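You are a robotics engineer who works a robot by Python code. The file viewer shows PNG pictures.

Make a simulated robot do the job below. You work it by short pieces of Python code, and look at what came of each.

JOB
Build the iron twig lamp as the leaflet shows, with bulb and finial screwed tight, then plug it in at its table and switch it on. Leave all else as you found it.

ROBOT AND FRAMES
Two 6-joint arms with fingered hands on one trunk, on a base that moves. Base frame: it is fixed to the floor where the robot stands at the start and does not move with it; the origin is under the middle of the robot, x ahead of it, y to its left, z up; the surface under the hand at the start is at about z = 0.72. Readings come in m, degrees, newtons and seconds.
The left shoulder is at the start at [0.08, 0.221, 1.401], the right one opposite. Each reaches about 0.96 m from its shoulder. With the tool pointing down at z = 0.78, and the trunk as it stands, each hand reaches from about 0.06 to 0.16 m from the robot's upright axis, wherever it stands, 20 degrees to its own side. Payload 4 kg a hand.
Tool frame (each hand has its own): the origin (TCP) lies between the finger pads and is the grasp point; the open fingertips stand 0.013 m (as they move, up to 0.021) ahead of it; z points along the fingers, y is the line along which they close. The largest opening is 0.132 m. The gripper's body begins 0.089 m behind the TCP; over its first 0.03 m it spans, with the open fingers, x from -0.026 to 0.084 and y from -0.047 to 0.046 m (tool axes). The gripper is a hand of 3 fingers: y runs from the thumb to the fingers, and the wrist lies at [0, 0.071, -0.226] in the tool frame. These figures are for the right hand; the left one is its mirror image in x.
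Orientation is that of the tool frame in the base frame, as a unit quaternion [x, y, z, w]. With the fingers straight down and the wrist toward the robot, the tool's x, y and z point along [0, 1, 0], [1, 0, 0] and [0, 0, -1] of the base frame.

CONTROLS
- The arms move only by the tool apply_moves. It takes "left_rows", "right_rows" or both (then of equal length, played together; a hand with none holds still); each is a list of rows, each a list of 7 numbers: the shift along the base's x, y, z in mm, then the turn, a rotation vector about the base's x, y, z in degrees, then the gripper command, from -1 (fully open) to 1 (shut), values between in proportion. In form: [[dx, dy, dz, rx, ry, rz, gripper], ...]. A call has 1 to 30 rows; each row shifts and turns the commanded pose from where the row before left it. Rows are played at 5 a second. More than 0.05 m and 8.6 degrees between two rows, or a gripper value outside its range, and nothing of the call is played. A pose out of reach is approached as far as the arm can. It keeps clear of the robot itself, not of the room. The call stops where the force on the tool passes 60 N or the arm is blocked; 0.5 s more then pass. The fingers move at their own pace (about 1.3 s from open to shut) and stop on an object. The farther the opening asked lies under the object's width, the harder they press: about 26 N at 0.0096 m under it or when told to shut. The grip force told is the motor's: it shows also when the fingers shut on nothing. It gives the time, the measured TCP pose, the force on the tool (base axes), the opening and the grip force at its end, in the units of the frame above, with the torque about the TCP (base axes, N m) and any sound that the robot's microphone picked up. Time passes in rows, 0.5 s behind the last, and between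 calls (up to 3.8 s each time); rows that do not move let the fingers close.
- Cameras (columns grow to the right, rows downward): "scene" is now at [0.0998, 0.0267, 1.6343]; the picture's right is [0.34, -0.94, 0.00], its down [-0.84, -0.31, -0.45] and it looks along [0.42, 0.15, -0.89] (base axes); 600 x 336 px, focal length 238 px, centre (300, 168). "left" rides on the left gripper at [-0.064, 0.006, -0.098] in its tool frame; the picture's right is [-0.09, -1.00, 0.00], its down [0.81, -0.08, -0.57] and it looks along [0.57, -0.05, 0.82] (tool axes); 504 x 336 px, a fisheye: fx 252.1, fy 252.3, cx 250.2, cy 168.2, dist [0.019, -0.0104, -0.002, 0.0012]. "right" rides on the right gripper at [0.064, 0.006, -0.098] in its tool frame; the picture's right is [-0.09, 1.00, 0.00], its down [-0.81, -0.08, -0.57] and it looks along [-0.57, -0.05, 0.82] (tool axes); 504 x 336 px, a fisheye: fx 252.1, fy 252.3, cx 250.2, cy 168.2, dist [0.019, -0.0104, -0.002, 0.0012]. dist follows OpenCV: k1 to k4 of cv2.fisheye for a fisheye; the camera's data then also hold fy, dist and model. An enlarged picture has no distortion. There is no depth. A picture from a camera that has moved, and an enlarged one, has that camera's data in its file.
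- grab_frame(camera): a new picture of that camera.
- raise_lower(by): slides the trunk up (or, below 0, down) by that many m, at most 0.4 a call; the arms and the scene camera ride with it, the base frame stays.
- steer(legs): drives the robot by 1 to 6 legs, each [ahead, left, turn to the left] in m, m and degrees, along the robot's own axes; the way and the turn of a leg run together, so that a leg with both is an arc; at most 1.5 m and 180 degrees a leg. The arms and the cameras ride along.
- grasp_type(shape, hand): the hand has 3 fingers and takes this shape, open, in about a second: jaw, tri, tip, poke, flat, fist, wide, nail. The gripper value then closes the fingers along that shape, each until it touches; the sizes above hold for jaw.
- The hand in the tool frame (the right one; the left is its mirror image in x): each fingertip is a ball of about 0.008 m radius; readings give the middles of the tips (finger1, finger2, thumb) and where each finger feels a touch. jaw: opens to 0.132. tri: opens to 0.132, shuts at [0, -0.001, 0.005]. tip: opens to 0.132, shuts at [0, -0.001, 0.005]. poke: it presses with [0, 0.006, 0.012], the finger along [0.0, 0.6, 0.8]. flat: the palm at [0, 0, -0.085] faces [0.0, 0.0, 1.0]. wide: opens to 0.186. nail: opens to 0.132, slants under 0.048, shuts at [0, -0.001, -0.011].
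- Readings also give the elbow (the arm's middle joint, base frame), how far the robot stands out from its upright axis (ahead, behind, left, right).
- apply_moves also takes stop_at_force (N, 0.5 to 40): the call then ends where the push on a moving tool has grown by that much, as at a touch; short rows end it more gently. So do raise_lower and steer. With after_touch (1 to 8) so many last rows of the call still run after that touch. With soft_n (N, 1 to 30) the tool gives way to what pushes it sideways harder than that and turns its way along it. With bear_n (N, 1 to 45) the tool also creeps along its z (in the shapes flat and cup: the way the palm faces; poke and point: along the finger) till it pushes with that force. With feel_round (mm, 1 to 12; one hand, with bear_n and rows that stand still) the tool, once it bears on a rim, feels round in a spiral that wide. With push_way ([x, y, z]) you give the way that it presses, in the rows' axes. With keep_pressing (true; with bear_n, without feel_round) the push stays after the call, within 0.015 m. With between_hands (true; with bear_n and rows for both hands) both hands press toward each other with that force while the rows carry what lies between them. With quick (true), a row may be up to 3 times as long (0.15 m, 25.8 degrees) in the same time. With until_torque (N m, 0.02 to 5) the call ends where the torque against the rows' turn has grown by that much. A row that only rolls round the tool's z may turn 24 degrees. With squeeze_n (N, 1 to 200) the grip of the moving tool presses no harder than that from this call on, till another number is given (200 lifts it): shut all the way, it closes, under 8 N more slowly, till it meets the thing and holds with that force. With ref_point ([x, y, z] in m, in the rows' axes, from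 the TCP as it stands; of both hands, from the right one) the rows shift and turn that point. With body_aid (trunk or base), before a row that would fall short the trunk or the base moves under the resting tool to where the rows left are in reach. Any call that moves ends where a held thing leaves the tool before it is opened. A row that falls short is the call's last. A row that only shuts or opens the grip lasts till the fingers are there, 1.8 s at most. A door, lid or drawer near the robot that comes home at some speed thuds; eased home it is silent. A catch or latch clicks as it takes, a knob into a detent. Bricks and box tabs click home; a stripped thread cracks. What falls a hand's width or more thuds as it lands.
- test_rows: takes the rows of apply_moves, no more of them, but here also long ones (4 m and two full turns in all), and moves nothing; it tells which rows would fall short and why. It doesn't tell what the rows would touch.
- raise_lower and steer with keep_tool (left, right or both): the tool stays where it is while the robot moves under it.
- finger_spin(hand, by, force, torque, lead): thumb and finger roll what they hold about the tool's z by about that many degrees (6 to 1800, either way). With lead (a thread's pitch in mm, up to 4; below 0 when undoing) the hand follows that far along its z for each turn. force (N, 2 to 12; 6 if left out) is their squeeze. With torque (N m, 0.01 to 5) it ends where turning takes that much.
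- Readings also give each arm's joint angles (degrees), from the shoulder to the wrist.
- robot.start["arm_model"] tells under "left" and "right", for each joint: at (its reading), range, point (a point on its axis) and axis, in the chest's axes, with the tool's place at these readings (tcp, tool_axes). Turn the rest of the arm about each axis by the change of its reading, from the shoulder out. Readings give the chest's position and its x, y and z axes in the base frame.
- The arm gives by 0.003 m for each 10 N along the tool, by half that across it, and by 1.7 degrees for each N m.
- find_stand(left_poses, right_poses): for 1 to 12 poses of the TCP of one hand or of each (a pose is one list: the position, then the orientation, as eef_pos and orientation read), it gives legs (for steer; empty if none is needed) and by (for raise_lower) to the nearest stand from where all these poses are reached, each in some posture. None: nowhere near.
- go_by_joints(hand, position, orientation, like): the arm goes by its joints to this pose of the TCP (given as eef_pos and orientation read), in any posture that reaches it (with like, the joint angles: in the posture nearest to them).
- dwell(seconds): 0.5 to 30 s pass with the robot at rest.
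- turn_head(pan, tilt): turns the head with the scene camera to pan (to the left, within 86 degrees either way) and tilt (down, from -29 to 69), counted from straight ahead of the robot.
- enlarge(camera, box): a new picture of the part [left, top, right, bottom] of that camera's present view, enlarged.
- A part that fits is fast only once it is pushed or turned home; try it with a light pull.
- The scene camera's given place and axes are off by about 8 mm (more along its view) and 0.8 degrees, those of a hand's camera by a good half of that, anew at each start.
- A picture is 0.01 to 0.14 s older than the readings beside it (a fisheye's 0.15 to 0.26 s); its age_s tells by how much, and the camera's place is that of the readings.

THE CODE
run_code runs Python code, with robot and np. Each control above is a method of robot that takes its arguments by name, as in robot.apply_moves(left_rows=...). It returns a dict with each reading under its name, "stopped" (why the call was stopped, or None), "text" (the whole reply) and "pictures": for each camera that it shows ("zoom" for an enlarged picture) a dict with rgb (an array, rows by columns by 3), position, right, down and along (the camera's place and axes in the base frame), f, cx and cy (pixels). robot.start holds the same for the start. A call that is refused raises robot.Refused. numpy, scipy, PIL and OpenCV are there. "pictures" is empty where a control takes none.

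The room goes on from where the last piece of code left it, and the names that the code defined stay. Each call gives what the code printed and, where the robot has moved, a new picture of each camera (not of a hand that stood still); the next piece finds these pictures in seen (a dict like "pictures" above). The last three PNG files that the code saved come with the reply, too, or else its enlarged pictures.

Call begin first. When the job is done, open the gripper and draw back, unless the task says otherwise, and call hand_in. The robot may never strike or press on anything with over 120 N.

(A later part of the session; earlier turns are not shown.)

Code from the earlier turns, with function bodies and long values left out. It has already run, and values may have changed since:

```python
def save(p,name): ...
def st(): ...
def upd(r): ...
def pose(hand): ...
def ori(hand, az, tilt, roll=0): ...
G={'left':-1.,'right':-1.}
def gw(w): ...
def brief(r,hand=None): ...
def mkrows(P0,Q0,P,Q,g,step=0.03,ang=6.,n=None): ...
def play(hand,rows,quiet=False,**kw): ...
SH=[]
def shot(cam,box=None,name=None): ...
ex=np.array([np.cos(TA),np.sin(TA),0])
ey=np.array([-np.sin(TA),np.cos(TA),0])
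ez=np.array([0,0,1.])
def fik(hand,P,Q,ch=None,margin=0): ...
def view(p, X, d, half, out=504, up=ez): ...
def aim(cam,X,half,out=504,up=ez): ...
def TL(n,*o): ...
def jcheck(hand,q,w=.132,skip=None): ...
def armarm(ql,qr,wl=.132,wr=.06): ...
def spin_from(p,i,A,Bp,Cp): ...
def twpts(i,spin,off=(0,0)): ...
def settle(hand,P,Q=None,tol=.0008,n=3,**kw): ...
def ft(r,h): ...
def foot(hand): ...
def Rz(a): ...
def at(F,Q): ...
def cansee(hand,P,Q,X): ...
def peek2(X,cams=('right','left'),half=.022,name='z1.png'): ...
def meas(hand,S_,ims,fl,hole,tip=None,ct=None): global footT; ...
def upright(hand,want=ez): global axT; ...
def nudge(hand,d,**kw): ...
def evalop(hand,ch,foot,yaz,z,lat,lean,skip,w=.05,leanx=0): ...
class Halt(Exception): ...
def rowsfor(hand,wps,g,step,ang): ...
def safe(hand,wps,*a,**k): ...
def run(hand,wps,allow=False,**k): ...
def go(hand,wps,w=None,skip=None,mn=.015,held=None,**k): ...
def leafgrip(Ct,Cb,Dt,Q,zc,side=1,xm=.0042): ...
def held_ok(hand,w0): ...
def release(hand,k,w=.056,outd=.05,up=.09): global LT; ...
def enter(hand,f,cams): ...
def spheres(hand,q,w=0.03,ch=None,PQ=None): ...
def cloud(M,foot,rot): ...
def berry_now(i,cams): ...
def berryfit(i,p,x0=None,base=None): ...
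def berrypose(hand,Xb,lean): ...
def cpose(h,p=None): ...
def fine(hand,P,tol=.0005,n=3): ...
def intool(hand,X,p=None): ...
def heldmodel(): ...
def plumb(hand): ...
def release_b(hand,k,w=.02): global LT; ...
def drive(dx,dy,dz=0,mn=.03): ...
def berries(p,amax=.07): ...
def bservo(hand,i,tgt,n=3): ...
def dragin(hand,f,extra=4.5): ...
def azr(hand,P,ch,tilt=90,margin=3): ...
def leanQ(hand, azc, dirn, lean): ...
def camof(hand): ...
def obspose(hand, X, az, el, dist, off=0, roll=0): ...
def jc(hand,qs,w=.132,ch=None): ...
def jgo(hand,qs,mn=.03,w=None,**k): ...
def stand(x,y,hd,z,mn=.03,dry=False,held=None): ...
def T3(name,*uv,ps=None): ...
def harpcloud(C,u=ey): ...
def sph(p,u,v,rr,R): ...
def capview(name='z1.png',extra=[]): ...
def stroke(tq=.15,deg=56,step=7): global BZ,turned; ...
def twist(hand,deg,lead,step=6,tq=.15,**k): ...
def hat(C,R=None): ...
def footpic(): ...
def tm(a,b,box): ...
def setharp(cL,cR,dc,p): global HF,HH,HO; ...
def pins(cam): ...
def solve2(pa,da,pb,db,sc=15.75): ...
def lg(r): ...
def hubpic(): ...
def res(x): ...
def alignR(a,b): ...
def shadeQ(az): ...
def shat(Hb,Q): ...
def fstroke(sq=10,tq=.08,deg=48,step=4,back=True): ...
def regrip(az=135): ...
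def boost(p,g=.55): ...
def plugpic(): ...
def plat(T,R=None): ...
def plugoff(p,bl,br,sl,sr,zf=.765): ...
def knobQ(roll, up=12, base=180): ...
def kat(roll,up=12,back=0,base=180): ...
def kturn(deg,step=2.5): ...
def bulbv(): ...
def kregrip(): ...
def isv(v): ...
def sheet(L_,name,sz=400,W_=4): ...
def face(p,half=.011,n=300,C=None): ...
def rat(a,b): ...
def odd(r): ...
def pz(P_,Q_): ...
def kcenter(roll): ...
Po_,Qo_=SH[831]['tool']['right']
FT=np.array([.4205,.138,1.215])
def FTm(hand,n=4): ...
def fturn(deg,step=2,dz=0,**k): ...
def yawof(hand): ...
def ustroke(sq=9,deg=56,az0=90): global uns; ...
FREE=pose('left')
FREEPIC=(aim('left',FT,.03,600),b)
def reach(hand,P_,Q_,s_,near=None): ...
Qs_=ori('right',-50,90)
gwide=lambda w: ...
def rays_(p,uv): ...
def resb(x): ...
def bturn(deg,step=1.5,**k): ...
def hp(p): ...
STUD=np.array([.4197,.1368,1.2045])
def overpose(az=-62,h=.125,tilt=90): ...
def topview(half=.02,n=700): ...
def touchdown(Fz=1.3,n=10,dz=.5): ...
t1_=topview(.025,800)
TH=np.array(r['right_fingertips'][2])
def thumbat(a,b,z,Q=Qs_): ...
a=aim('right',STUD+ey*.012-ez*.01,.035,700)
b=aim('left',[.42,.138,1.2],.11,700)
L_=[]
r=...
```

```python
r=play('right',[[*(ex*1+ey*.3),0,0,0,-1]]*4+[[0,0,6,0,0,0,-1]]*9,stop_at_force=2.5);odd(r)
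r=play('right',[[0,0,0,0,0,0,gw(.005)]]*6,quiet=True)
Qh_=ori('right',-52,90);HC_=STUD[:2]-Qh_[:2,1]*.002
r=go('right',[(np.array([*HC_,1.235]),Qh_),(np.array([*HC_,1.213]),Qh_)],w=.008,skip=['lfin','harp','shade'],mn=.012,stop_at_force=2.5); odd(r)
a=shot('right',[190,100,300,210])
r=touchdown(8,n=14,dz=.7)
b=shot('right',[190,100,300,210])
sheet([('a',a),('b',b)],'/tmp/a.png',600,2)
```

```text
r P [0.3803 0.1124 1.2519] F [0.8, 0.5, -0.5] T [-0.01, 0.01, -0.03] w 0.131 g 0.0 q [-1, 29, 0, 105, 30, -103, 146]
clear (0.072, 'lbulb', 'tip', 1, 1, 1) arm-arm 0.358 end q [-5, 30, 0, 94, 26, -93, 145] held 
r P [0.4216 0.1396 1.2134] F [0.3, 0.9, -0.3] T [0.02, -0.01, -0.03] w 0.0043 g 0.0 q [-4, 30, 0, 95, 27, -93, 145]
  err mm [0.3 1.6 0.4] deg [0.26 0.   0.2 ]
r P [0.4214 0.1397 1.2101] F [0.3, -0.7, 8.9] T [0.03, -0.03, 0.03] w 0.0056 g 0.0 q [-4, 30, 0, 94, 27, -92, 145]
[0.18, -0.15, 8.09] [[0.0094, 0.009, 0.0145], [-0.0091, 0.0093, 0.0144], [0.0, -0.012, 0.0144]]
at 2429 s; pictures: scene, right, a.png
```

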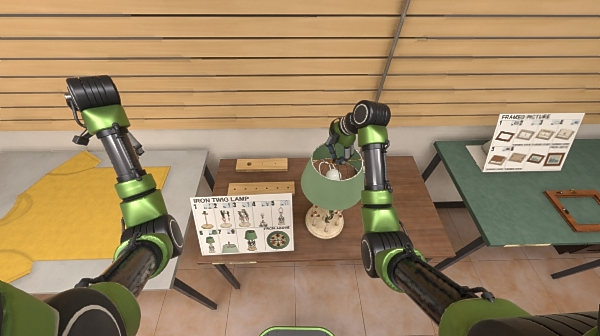

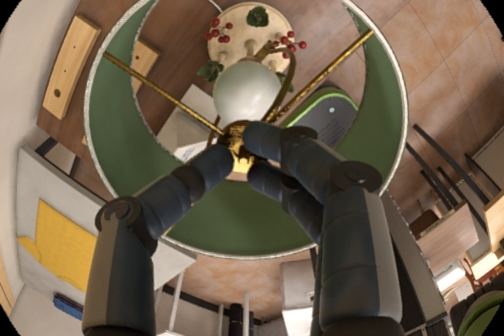

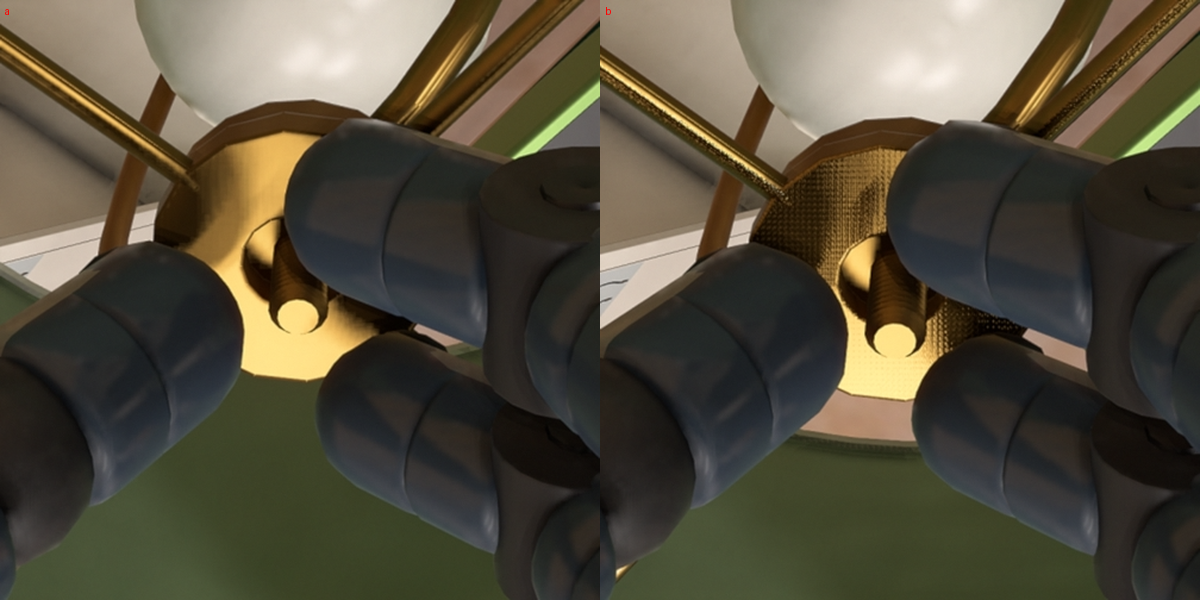

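```python
r=play('right',[[0,0,1.5,0,0,0,G['right']]]*3+[[0,0,5,0,0,0,G['right']]]*5,quiet=True);odd(r)
r=play('right',[[0,0,0,0,0,0,gw(.05)]]*3,quiet=True)
r=go('right',[overpose(-62,.135,80)],w=.05,skip=['lfin'],mn=.005,stop_at_force=3); odd(r)
t2_=topview(.025,800)
b=aim('scene',[.42,.138,1.12],.16,800)
sheet([('t',t2_),('b',b)],'/tmp/a.png',800,2)
```

```text
clear (0.028, 'shade', 'tip', 0, 4, 4) arm-arm 0.333 end q [-15, 26, 0, 104, 8, -90, 156] held 
r P [0.4046 0.1805 1.2321] F [-0.2, 0.6, 0.9] T [0.02, -0.03, -0.01] w 0.0495 g 0.1 q [-14, 26, 0, 106, 8, -90, 156]
  err mm [1.2 0.3 0.2] deg [-0.01 -0.05 -0.4 ]
cam off mm [ -5.5  -4.9 134.8]
at 2434 s; pictures: scene, right, a.png
```

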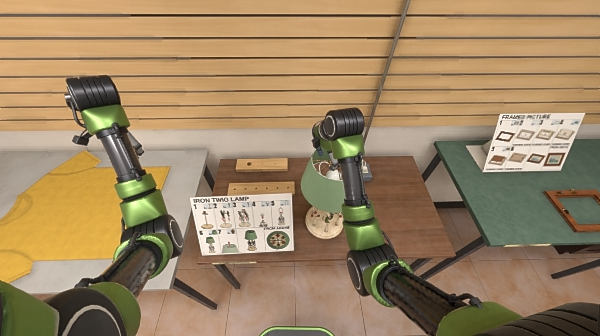

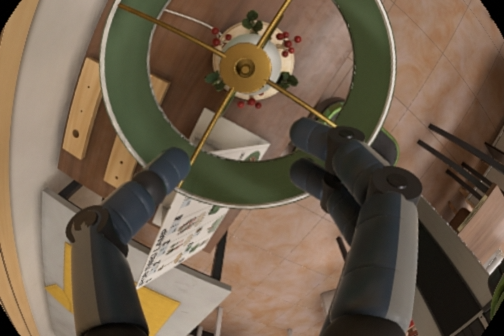

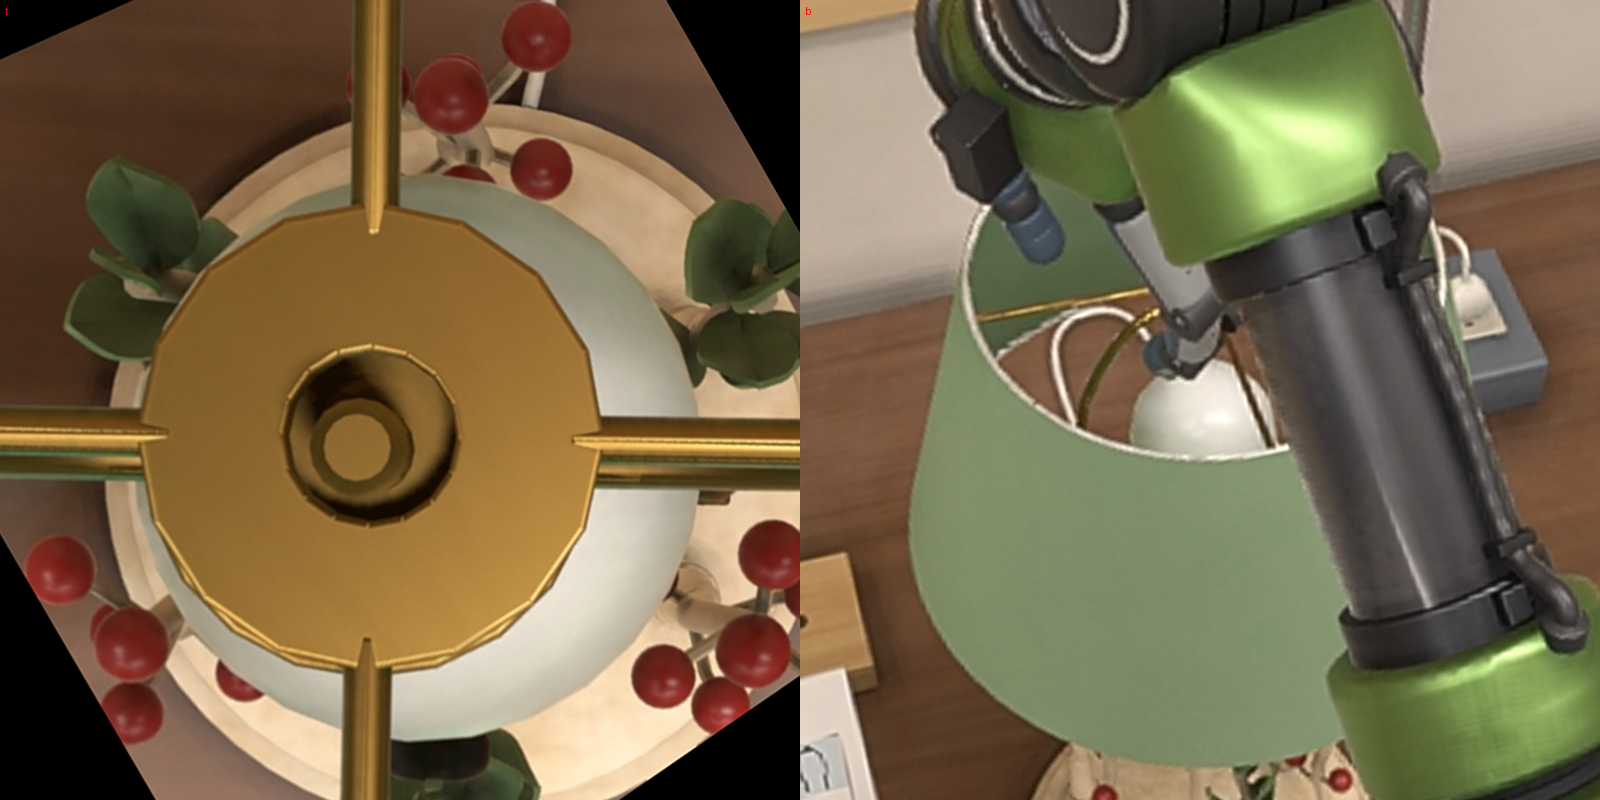

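```python
r=go('right',[(np.array([.41,.15,1.31]),Qs_),(np.array([.42,.02,1.33]),Qs_)],w=.05,skip=['lfin'],mn=.015); odd(r)
qO=np.array([38,0,0,108,96,-95,16.]);qB2=np.array([36,20,0,100,65,-95,60.])
r=jgo('right',[qB2,qO]); odd(r)
stand(-.28,.21,-25,1.581)
upd(robot.turn_head(pan=15,tilt=50))
qo_=sorted(fik('right',np.array([.22,-.08,1.235]),ori('right',20,-8)),key=lambda q:abs(q[6]))[0]
r=jgo('right',[qo_]); odd(r)
r=go('right',[(Po_,Qo_)],w=.056,skip=['lfin'],mn=.015); odd(r)
```

```text
clear (0.041, 'shade', 'tip', 0, 1, 6) arm-arm 0.339 end q [8, 44, 0, 92, 35, -108, 141] held 
r P [0.4189 0.02   1.3292] F [-0.6, -0.8, -0.1] T [0.0, -0.01, -0.03] w 0.0495 g 0.2 q [8, 43, 0, 94, 36, -109, 142]
  err mm [-1.1  0.  -0.8] deg [-0.04 -0.36  0.2 ]
min (0.1, 'shade', 'tip') 3 32 aa 0.389 end (0.121, 'shade', 'tip')
r P [ 0.3043 -0.0311  1.2956] F [-0.1, 0.2, 0.1] T [-0.02, -0.02, 0.02] w 0.0495 g 0.1 q [38, 0, 0, 108, 96, -95, 16]
  err mm [0.7 0.1 0.7] deg [ 0.11  0.14 -0.27]
stand clear (0.131, 'shade', 'tip', 'right', 0)
[-0.2789, 0.2118, -24.9] [-0.2751, 0.2073, 1.5819]
l P [0.4583 0.4182 1.3036] F [0.3, -0.1, -0.4] T [0.0, 0.01, 0.02] w 0.0155 g 10.3 q [26, 36, 0, 101, -22, -102, -157]
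r P [ 0.1009 -0.3172  1.2953] F [1.0, 0.0, 0.5] T [0.02, 0.0, 0.0] w 0.0495 g 0.0 q [38, 0, 0, 108, 96, -95, 16]
min (0.182, 'shade', 'tip') 8 9 aa 0.339 end (0.182, 'shade', 'tip')
r P [ 0.2209 -0.0784  1.2343] F [0.1, 0.7, 0.5] T [0.0, 0.0, -0.02] w 0.0495 g 0.0 q [6, 0, 0, 95, 96, -90, 1]
  err mm [ 0.9  1.6 -0.8] deg [ 0.33 -0.01 -0.15]
clear (0.062, 'shade', 'tip', 0, 12, 12) arm-arm 0.225 end q [-12, 9, 0, 85, 96, -85, -2] held 
r P [0.2794 0.0566 1.2347] F [-0.1, -0.2, -0.3] T [0.01, 0.0, 0.02] w 0.0495 g 0.0 q [-12, 8, 0, 86, 96, -85, -1]
  err mm [ 0.1 -1.1  0.2] deg [-0.22  0.19 -0.03]
at 2451 s; pictures: scene, right, left
```

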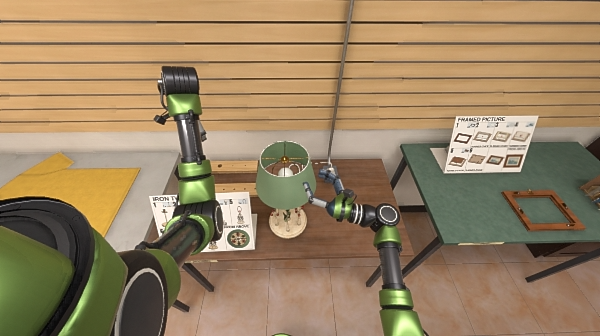

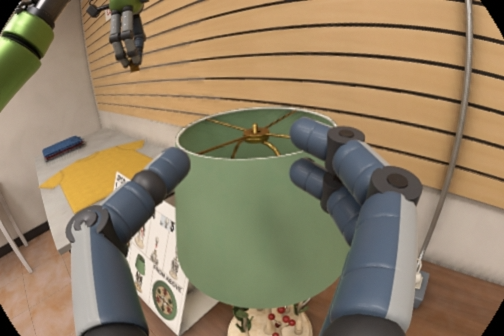

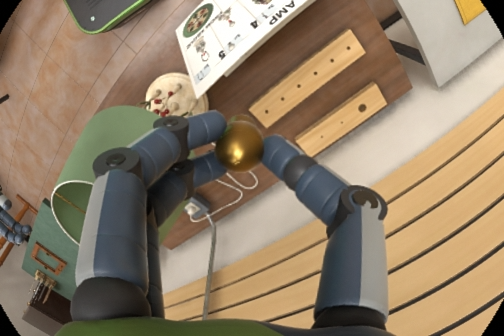

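```python
Qf_=FREE[1]
r=go('left',[(np.array([.42,.25,1.29]),ori('left',125,90)),(np.array([.4208,.1385,1.26]),Qf_),(np.array([.4208,.1385,1.236]),Qf_)],w=.02,skip=['lfin','harp'],mn=.012,stop_at_force=2.5); odd(r)
def finpics():
    a=aim('right',STUD,.02,600);b=aim('left',STUD,.025,600);c=aim('scene',STUD,.03,600)
    sheet([('r',a),('l',b),('s',c)],'/tmp/a.png',600,3);return a,b,c
fp_=finpics()
```

```text
clear (0.062, 'shade', 'fing', 2, 2, 2) arm-arm 0.078 end q [-6, 38, 0, 84, -43, -110, -117] held 
l P [0.4199 0.1372 1.2371] F [-0.5, 0.0, -0.9] T [-0.01, -0.01, 0.01] w 0.0151 g 10.0 q [-6, 38, 0, 86, -43, -111, -117]
  err mm [-0.9 -1.3  1.1] deg [-0.07 -0.22 -0.11]
at 2465 s; pictures: scene, left, a.png
```

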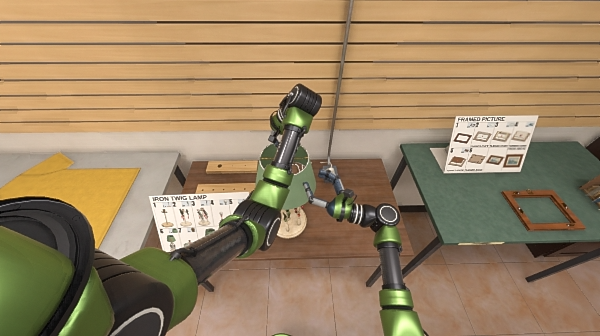

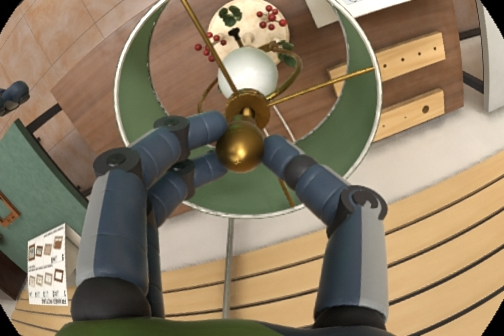

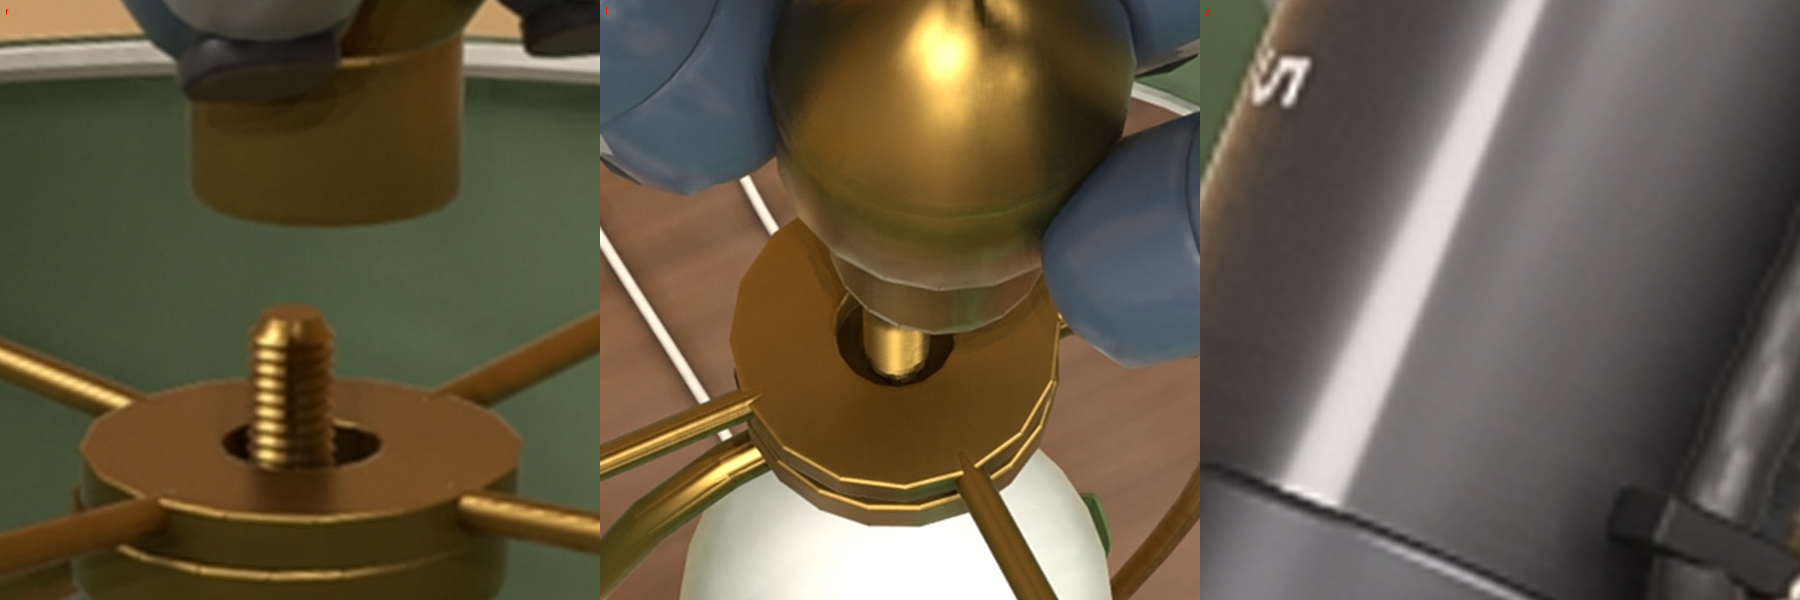

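```python
M_=np.array([fp_[0]['right'][:2],fp_[1]['right'][:2]]);d=-np.linalg.solve(M_,np.array([2.3,3.2]));print(d)
r=nudge('left',[d[0],d[1],-2]);odd(r)
a=aim('right',STUD+ez*.012,.025,600);b=aim('left',STUD+ez*.012,.025,600);c=view(SH[FREEPIC[0]['id']],STUD+ez*.012,None,.025,600)
sheet([('r',a),('l',b),('free',c)],'/tmp/a.png',600,3)
```

```text
[0.8219 3.3001]
l P [0.4215 0.1397 1.2349] F [1.1, 0.6, -0.7] T [0.0, -0.02, 0.0] w 0.0151 g 10.0 q [-6, 38, 0, 86, -43, -110, -117]
at 2465 s; pictures: scene, left, a.png
```

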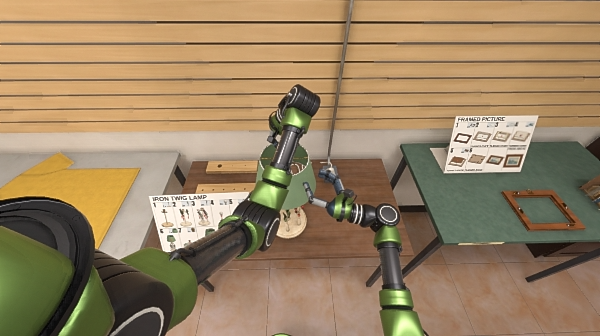

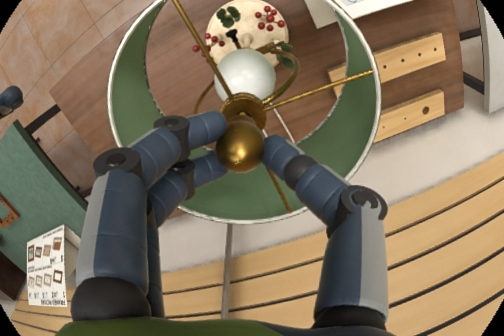

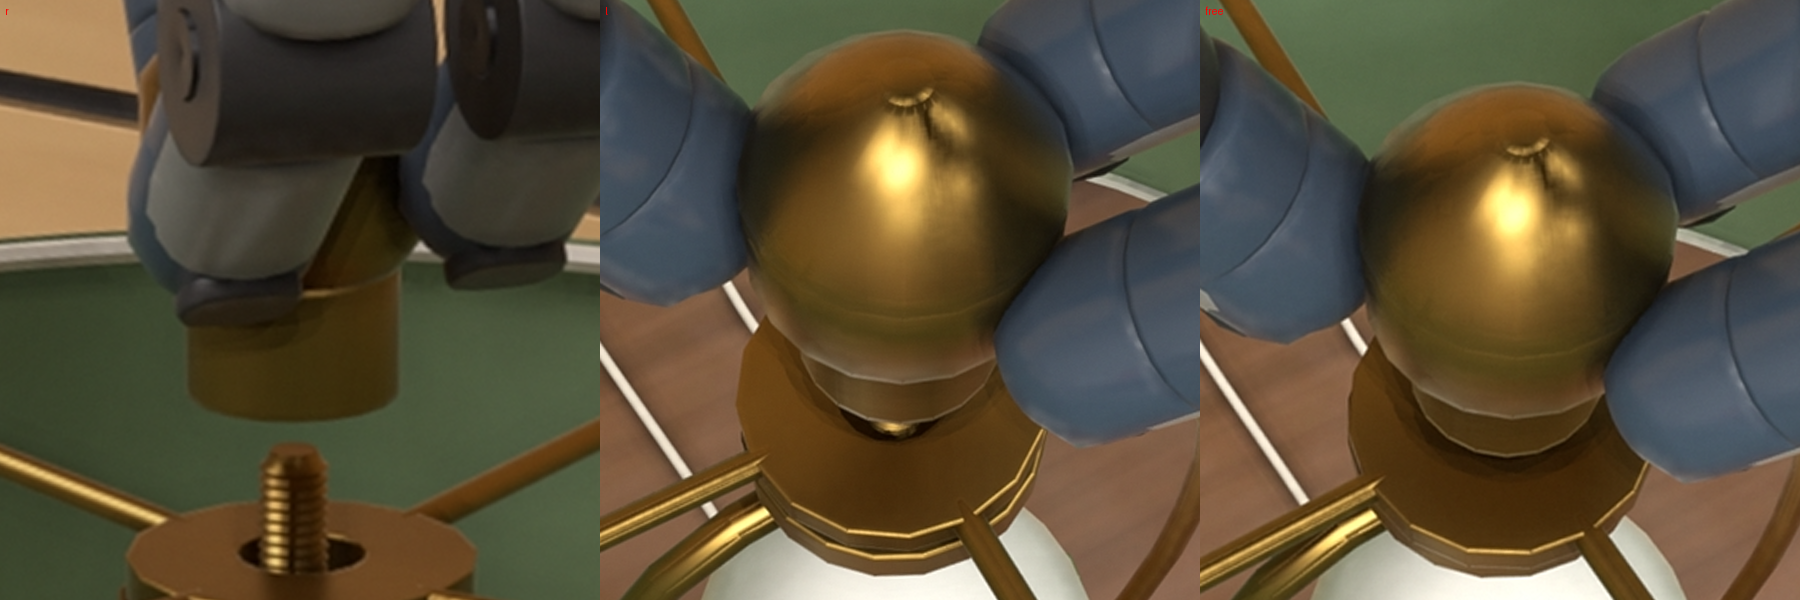

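```python
for i in range(8):
    r=play('left',[[0,0,-.8,0,0,0,1]]*2+[[0,0,0,0,0,0,1]]*2);odd(r)
    if r['left_mean force'][2]>1.2 or r['left_eef_pos'][2]<1.2225: break
a=aim('right',FT-ez*.01,.02,600);b=aim('left',STUD+ez*.012,.025,600)
sheet([('r',a),('l',b)],'/tmp/a.png',600,2)
```

```text
l P [0.4207 0.1389 1.2333] F [-0.2, -0.4, -0.5] T [-0.03, 0.01, 0.03] w 0.0151 g 10.2 q [-6, 37, 0, 86, -43, -110, -117]
l P [0.4225 0.1399 1.2323] F [-0.4, 0.5, -0.7] T [0.01, -0.01, 0.02] w 0.0151 g 10.2 q [-6, 37, 0, 86, -43, -110, -117]
l P [0.422  0.1414 1.2314] F [0.7, 0.6, -0.8] T [-0.01, 0.0, -0.03] w 0.0151 g 10.3 q [-6, 37, 0, 85, -43, -110, -117]
l P [0.4213 0.139  1.23  ] F [-0.1, 0.3, -0.6] T [0.02, 0.01, -0.02] w 0.0151 g 10.0 q [-6, 37, 0, 85, -43, -110, -117]
l P [0.4223 0.1406 1.2286] F [-0.4, -0.3, -0.6] T [0.01, -0.02, 0.01] w 0.0151 g 10.1 q [-6, 37, 0, 85, -43, -110, -116]
l P [0.421  0.1396 1.2261] F [0.3, -0.2, 0.3] T [-0.01, 0.0, 0.0] w 0.0151 g 10.0 q [-6, 37, 0, 85, -43, -109, -116]
l P [0.4214 0.1399 1.2247] F [-0.3, -0.8, 0.4] T [-0.03, 0.06, 0.01] w 0.015 g 9.5 q [-6, 37, 0, 85, -43, -109, -116]
l P [0.4212 0.1399 1.2242] F [1.0, 0.8, 3.0] T [-0.01, 0.0, 0.01] w 0.0163 g 10.0 q [-6, 37, 0, 85, -43, -109, -116]
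at 2473 s; pictures: scene, left, a.png
```

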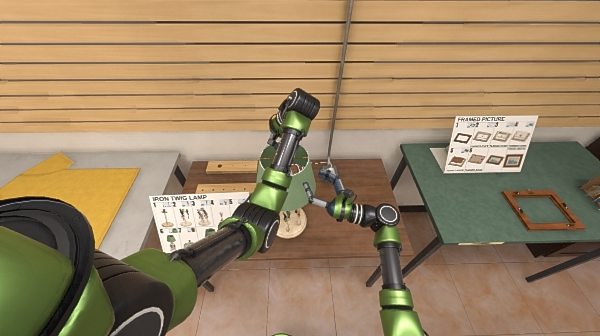

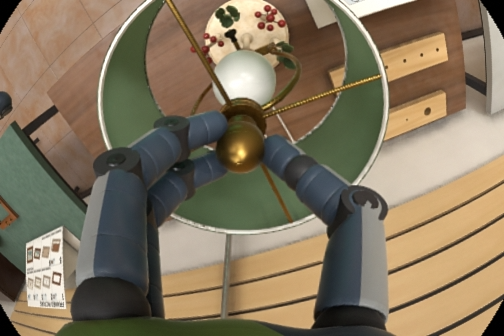

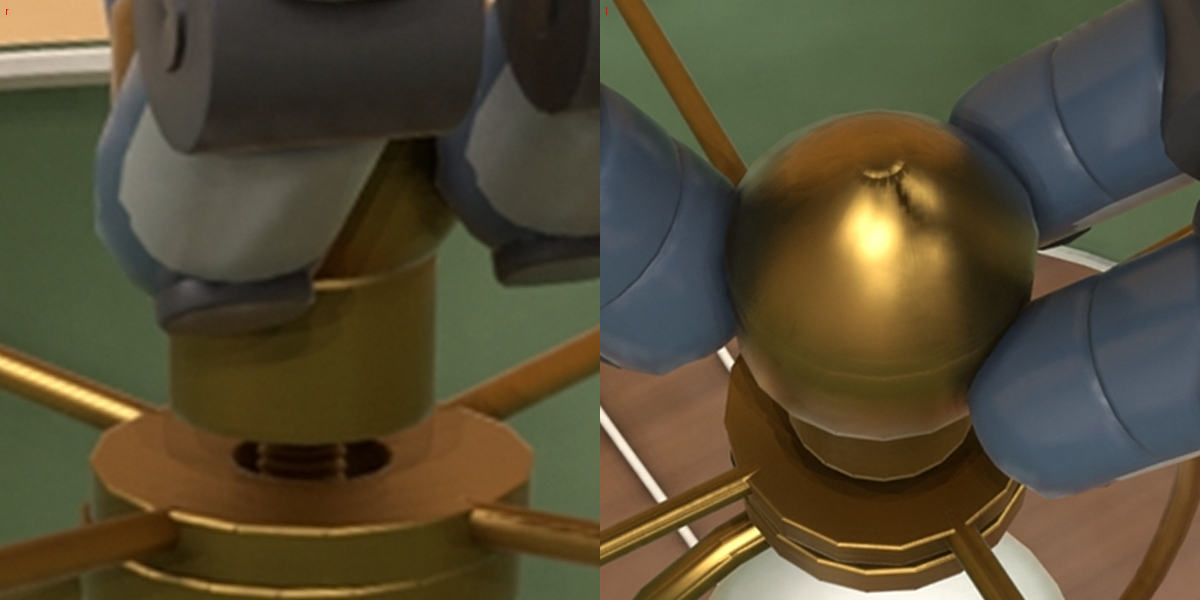

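```python
X_=STUD-ez*.011
L_=[('now',aim('right',X_,.022,600))]
r=upd(robot.dwell(seconds=2));odd(r)
L_+=[('now2',aim('right',X_,.022,600)),('884',view(SH[884],X_,None,.022,600))]
L_+=[('l now',aim('left',X_,.022,600)),('l free',view(SH[FREEPIC[0]['id']],X_,None,.022,600)),('shade',aim('right',[.42,.138,1.19],.11,600))]
sheet(L_,'/tmp/a.png',600,3)
```

```text
at 2475 s; pictures: scene, a.png
```

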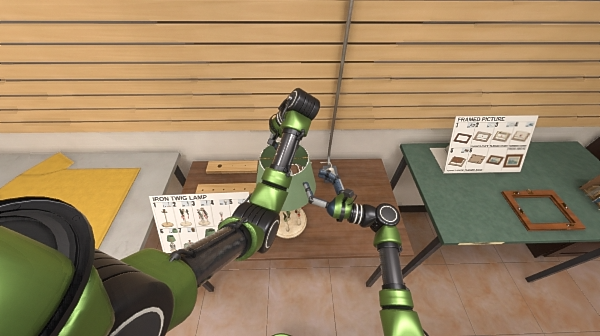

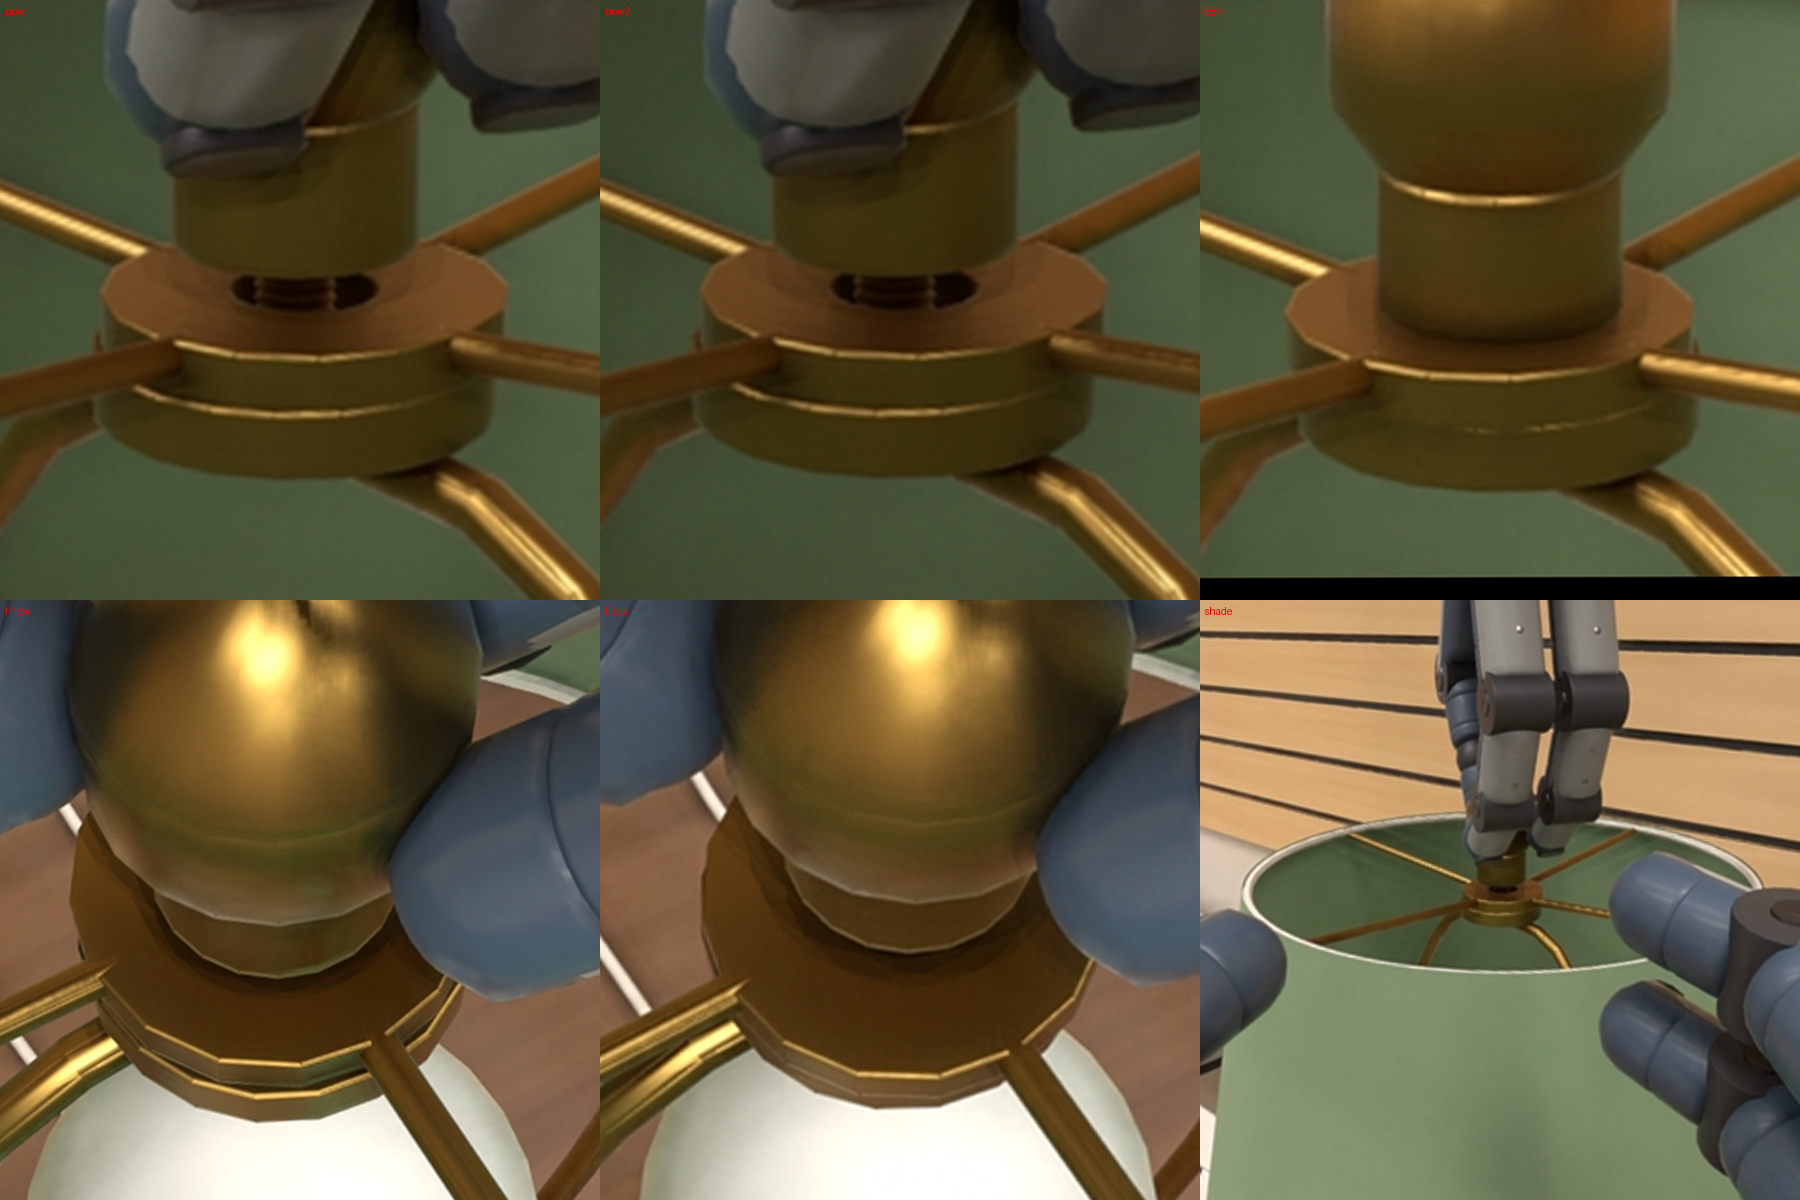

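```python
r=play('left',[[0,0,.4,0,0,0,1]]*1+[[0,0,0,0,0,0,1]]*2,squeeze_n=8)
r=fturn(-50,4,dz=-.2);odd(r);brief(r,'left')
scr=50
FP=np.array([.4212,.1380,1.2238])
def tstroke(sq=8,deg=54,az0=144,tq=None):
    global scr
    r=play('left',[[0,0,0,0,0,0,gw(.03)]]*3,quiet=True);odd(r)
    P0,Q0=pose('left');r=play('left',mkrows(P0,Q0,FP,ori('left',az0,90),gw(.03),.03,7)+[[0,0,0,0,0,0,gw(.03)]],quiet=True);odd(r)
    r=play('left',[[0,0,0,0,0,0,1]]*4,quiet=True,squeeze_n=sq);odd(r)
    if deg==0: brief(r,'left');return r
    y0=yawof('left');r=fturn(-deg,4,dz=-deg/360,**({'until_torque':tq} if tq else {}));odd(r);d=(y0-yawof('left')+180)%360-180;scr+=d;FP[2]-=d/360*.00094
    print(round(scr),np.round(r['left_eef_pos'],4),r['left_contact_force'],r['left_torque'],r['left_width'],r['stopped'])
    return r
r=tstroke()
r=tstroke(az0=120,deg=0);print(FTm('left',2))
r=upd(robot.finger_spin(hand='left',by=360,force=5,lead=.94,torque=.1));print(r['text'][-700:]);odd(r);brief(r,'left')
a=aim('right',FT-ez*.01,.02,600);save(a,'/tmp/a.png')
```

```text
l P [0.4212 0.1399 1.2243] F [1.1, -0.2, 3.3] T [0.03, -0.01, -0.02] w 0.0162 g 8.2 q [-6, 37, 0, 85, -43, -109, -116]
   ! ['heard: pop']
l P [0.4215 0.1372 1.2241] F [0.0, -1.0, 1.7] T [0.0, 0.01, 0.02] w 0.0163 g 7.9 q [-3, 30, 0, 96, -18, -90, -157]
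heard pop
104 [0.4218 0.1372 1.2233] [-0.1, -0.8, -0.2] [-0.02, -0.02, 0.01] 0.0155 None
l P [0.4219 0.1386 1.2212] F [0.4, 0.8, 0.3] T [-0.01, 0.01, 0.0] w 0.0166 g 5.8 q [-5, 33, 0, 91, -34, -99, -133]
(array([ 0.02,  0.38, -0.15]), array([0.02 , 0.035, 0.015]))
tact_force: [0.3, 0.6, 0.6]
right_mean force: [0.07, 0.07, 0.11]
right_torque: [0.0, 0.0, -0.01]
right_width: 0.0495
right_grasp_force: 0.0
right_shape: jaw
right_fingertips: [[0.0122, 0.0329, 0.0047], [-0.0122, 0.0335, 0.0049], [0.0001, -0.0339, 0.0038]]
right_joint angles: [-12.0, 8.0, 0.0, 86.6, 95.7, -85.0, -1.1]
right_elbow: [-0.2117, -0.0435, 1.2149]
trunk travel left (down, up): [-0.834, 0.006]
robot x, y, heading: [-0.2789, 0.212, -24.9]
stands out: [0.725, 0.29, 0.305, 0.305]
chest position: [-0.2733, 0.2098, 1.5818]
chest axes: [[0.9061, -0.4231, -0.0028], [0.4231, 0.9061, -0.0002], [0.0027, -0.001, 1.0]]
head pan, tilt: [15.0, 50.0]
stops so far: 1
fingers rolled: 260.0
strokes: 9
   ! ['fingers rolled: 260.0', 'strokes: 9']
l P [0.423  0.1384 1.2211] F [-0.1, -0.9, -0.4] T [-0.01, 0.01, -0.02] w 0.0269 g 0.1 q [-4, 31, 0, 94, -24, -93, -150]
at 2558 s; pictures: scene, left, a.png
```

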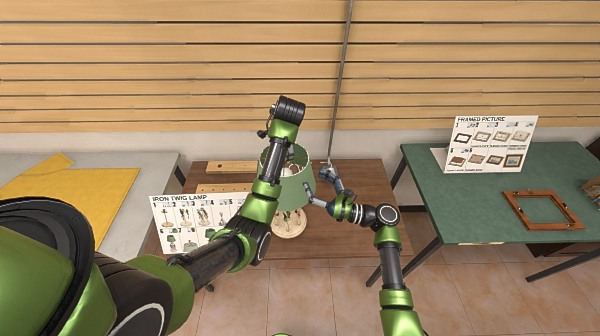

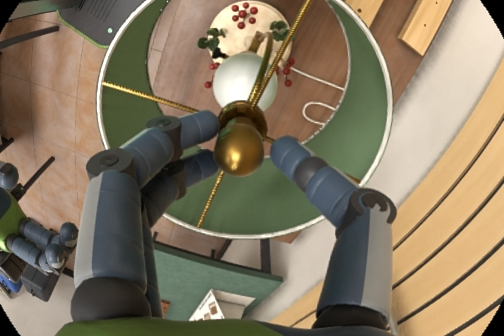

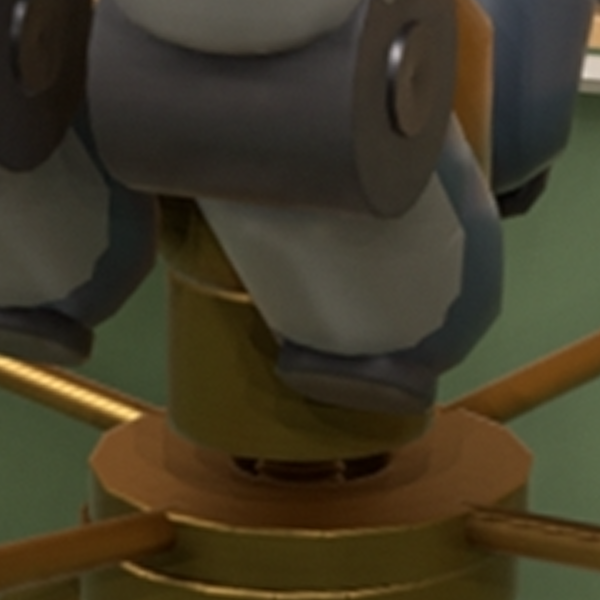

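```python
scr+=260;FP[2]=1.2230
for i in range(16):
    r=tstroke()
    if r['stopped'] or r['left_torque'][2]>.07: break
a=aim('right',FT-ez*.01,.02,600);save(a,'/tmp/a.png')
```

```text
418 [0.4196 0.1362 1.2217] [0.0, 0.4, -0.6] [0.01, 0.04, 0.0] 0.0185 None
471 [0.4223 0.1363 1.2238] [0.0, -0.5, -0.1] [-0.02, 0.04, 0.02] 0.0159 None
526 [0.4203 0.1366 1.2225] [-0.6, -0.8, -0.4] [0.05, 0.02, 0.04] 0.0185 None
580 [0.422  0.135  1.2234] [-0.4, 0.2, -0.3] [-0.02, 0.03, 0.02] 0.0171 None
634 [0.4216 0.1382 1.2214] [0.2, -0.4, 1.0] [0.02, 0.01, 0.01] 0.0166 None
687 [0.4222 0.1364 1.2225] [0.6, -0.3, -0.1] [0.0, 0.01, 0.01] 0.0177 None
741 [0.4222 0.1358 1.2221] [-0.1, -0.5, -0.1] [0.02, 0.0, 0.0] 0.0179 None
795 [0.4223 0.1362 1.2221] [0.0, -0.3, -0.6] [0.01, 0.04, 0.02] 0.0167 None
849 [0.4212 0.1373 1.2228] [-0.3, 0.8, -0.5] [0.02, 0.02, 0.02] 0.0167 None
903 [0.4206 0.1355 1.2211] [-0.1, 1.3, -0.1] [0.03, 0.02, 0.05] 0.0177 None
957 [0.4216 0.1374 1.223 ] [0.2, 0.1, 0.0] [0.01, 0.05, 0.02] 0.0171 None
1010 [0.4195 0.1357 1.2211] [0.0, 0.2, -0.4] [0.01, 0.0, 0.02] 0.0173 None
1065 [0.4223 0.1365 1.2211] [0.6, -0.7, 0.1] [-0.01, 0.03, 0.06] 0.0181 None
1119 [0.4222 0.1377 1.2209] [-0.2, -0.7, -1.2] [0.0, 0.04, 0.05] 0.0182 None
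1173 [0.4216 0.1363 1.2197] [-0.4, 0.4, 0.0] [0.0, 0.03, -0.02] 0.0182 None
1227 [0.4225 0.136  1.2208] [1.1, -1.1, 0.1] [0.03, 0.05, 0.02] 0.018 None
at 2693 s; pictures: scene, left, a.png
```

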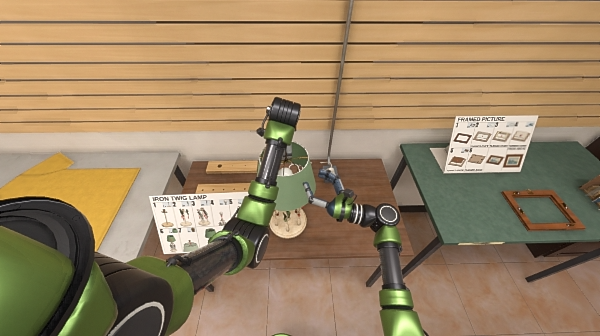

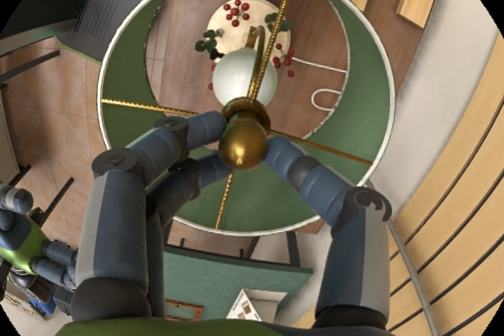

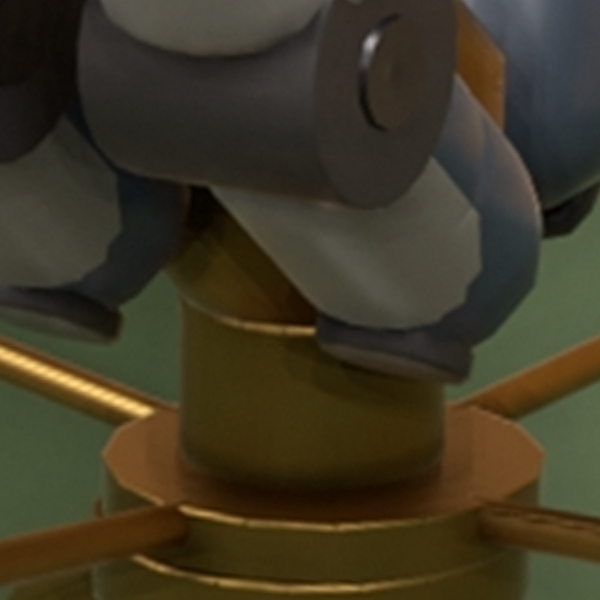

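```python
FP[2]=1.2210
for i in range(8):
    r=tstroke(sq=10);F_,T_=FTm('left',2);print('    ',T_[2])
    if r['stopped'] or T_[2]>.055: break
a=aim('right',FT-ez*.01,.02,600);save(a,'/tmp/a.png')
```

```text
1280 [0.422  0.1359 1.2213] [-0.5, -0.9, 0.1] [-0.01, 0.02, 0.04] 0.0175 None
     0.02
1334 [0.42   0.1367 1.2211] [0.1, 0.5, 0.1] [0.02, 0.03, -0.01] 0.0176 None
     0.01
1388 [0.4212 0.1362 1.2203] [0.2, 0.8, -0.1] [0.02, 0.03, 0.01] 0.0161 None
     0.01
1442 [0.4224 0.1362 1.2189] [-0.9, 0.3, -0.7] [0.0, 0.06, 0.04] 0.0154 None
     0.05
1495 [0.4212 0.136  1.2206] [-0.2, -0.9, -1.5] [0.0, 0.01, 0.06] 0.0181 None
     0.055
   ! ['heard: snap']
   ! ['heard: pop']
1550 [0.4207 0.1365 1.22  ] [-0.1, 0.1, -0.5] [0.05, 0.02, 0.14] 0.017 None
     0.095
at 2751 s; pictures: scene, a.png
```

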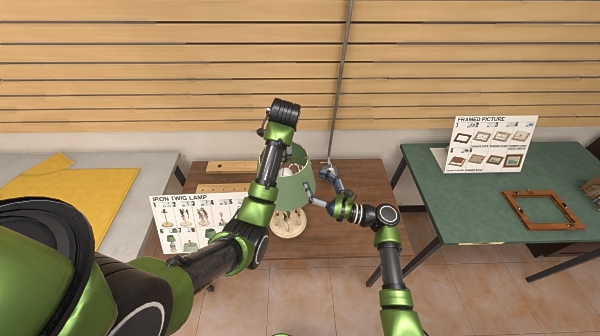

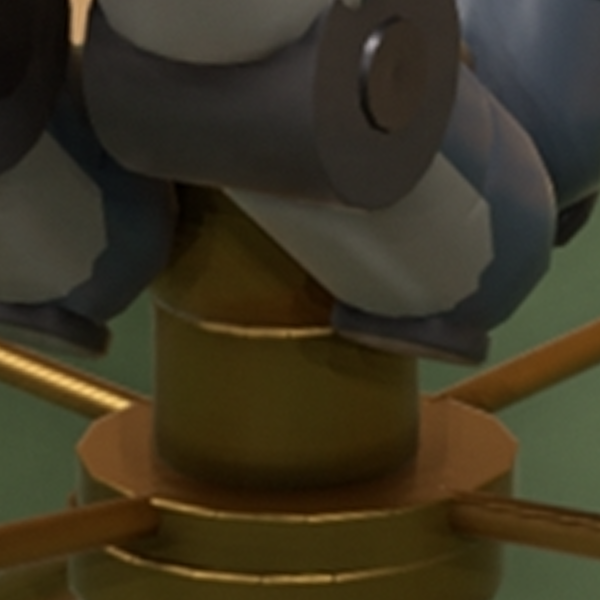

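```python
r=tstroke(sq=20,deg=0,az0=146)
r=play('left',[[0,0,0,0,0,0,1]]*3,quiet=True)
FL=[]
for i in range(18):
    r=fturn(-3,1.5);odd(r);F_,T_=FTm('left',3);FL.append((yawof('left'),T_[2]))
    print(round(yawof('left'),1),r['left_torque'][2],F_,T_,st()['left_grasp_force'])
    if T_[2]>.33 or r['stopped']: break
a=aim('right',FT-ez*.01,.02,600);save(a,'/tmp/a.png')
```

```text
! ['heard: snap']
l P [0.423  0.137  1.2204] F [0.1, 0.4, 0.1] T [0.01, 0.0, -0.03] w 0.0175 g 14.1 q [-6, 38, 0, 83, -43, -111, -112]
heard snap
   ! ['heard: pop']
-126.7 0.07 [-0.27 -0.13  0.11] [-0.043  0.033  0.07 ] 19.4
-129.7 0.08 [-0.1  -0.16  0.08] [-0.03   0.027  0.08 ] 19.9
-132.7 0.13 [-0.46 -0.4   0.42] [-0.053  0.033  0.15 ] 20.0
-135.8 0.16 [-0.22 -0.13 -1.  ] [-0.043  0.017  0.143] 20.2
-138.7 0.14 [-0.04 -0.38 -0.13] [-0.027  0.01   0.163] 20.0
-141.8 0.15 [-0.45 -0.17 -0.79] [-0.04   0.007  0.15 ] 19.8
-144.5 0.21 [ 0.05 -0.14  0.06] [-0.027  0.013  0.177] 20.4
-147.5 0.18 [ 0.12 -0.2   0.18] [-0.02  -0.003  0.203] 20.5
-150.7 0.16 [-0.16 -0.09 -0.04] [-0.027  0.003  0.153] 20.0
-153.6 0.09 [-0.16 -0.16 -0.03] [-0.027 -0.007  0.14 ] 20.2
-156.7 0.18 [-0.03 -0.11 -0.21] [-0.013 -0.01   0.16 ] 20.2
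-159.6 0.13 [-0.02 -0.1  -0.06] [-0.003 -0.007  0.133] 20.0
-162.8 0.12 [-0.05 -0.12 -0.28] [-0.013 -0.013  0.093] 20.1
-165.6 0.11 [-0.04 -0.07  0.11] [-0.033 -0.03   0.09 ] 19.8
-168.7 0.06 [ 0.2  -0.08 -0.08] [-0.08   0.007  0.077] 19.7
-171.5 0.09 [-0.19  0.05  0.02] [-0.047 -0.017  0.097] 20.3
-174.9 0.06 [-0.1  -0.12  0.1 ] [-0.02   0.027  0.093] 20.2
-177.6 0.05 [ 0.11 -0.3   0.05] [-0.047 -0.007  0.073] 20.0
at 2800 s; pictures: scene, a.png
```

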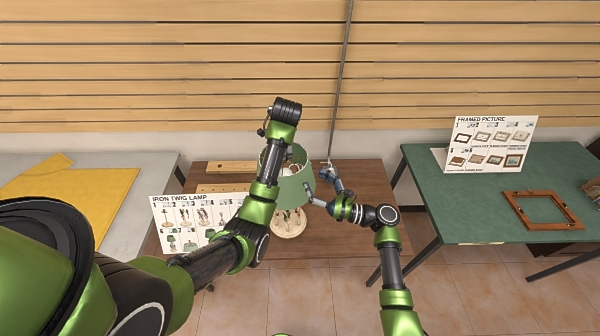

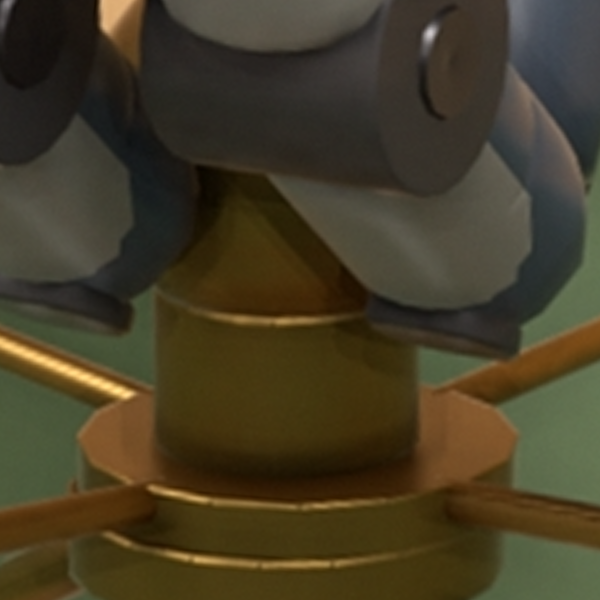

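```python
r=upd(robot.dwell(seconds=.5));print(r['left_touch'],r['left_fingertips'],r['left_width'],r['left_eef_pos'])
a=shot('left');b=shot('left',[190,90,300,200]);c=shot('left',[200,0,310,110]);d=shot('right')
sheet([('a',a),('b',b),('c',c),('d',d)],'/tmp/a.png',800,2)
```

```text
[[-0.0102, 0.0121, 0.0043], [0.0061, 0.006, 0.0051], [-0.0022, -0.0111, 0.0031]] [[-0.0121, 0.0171, 0.0036], [0.0121, 0.0072, 0.005], [0.0003, -0.0172, 0.0026]] 0.0157 [0.4222, 0.1361, 1.2206]
at 2801 s; pictures: scene, a.png
```

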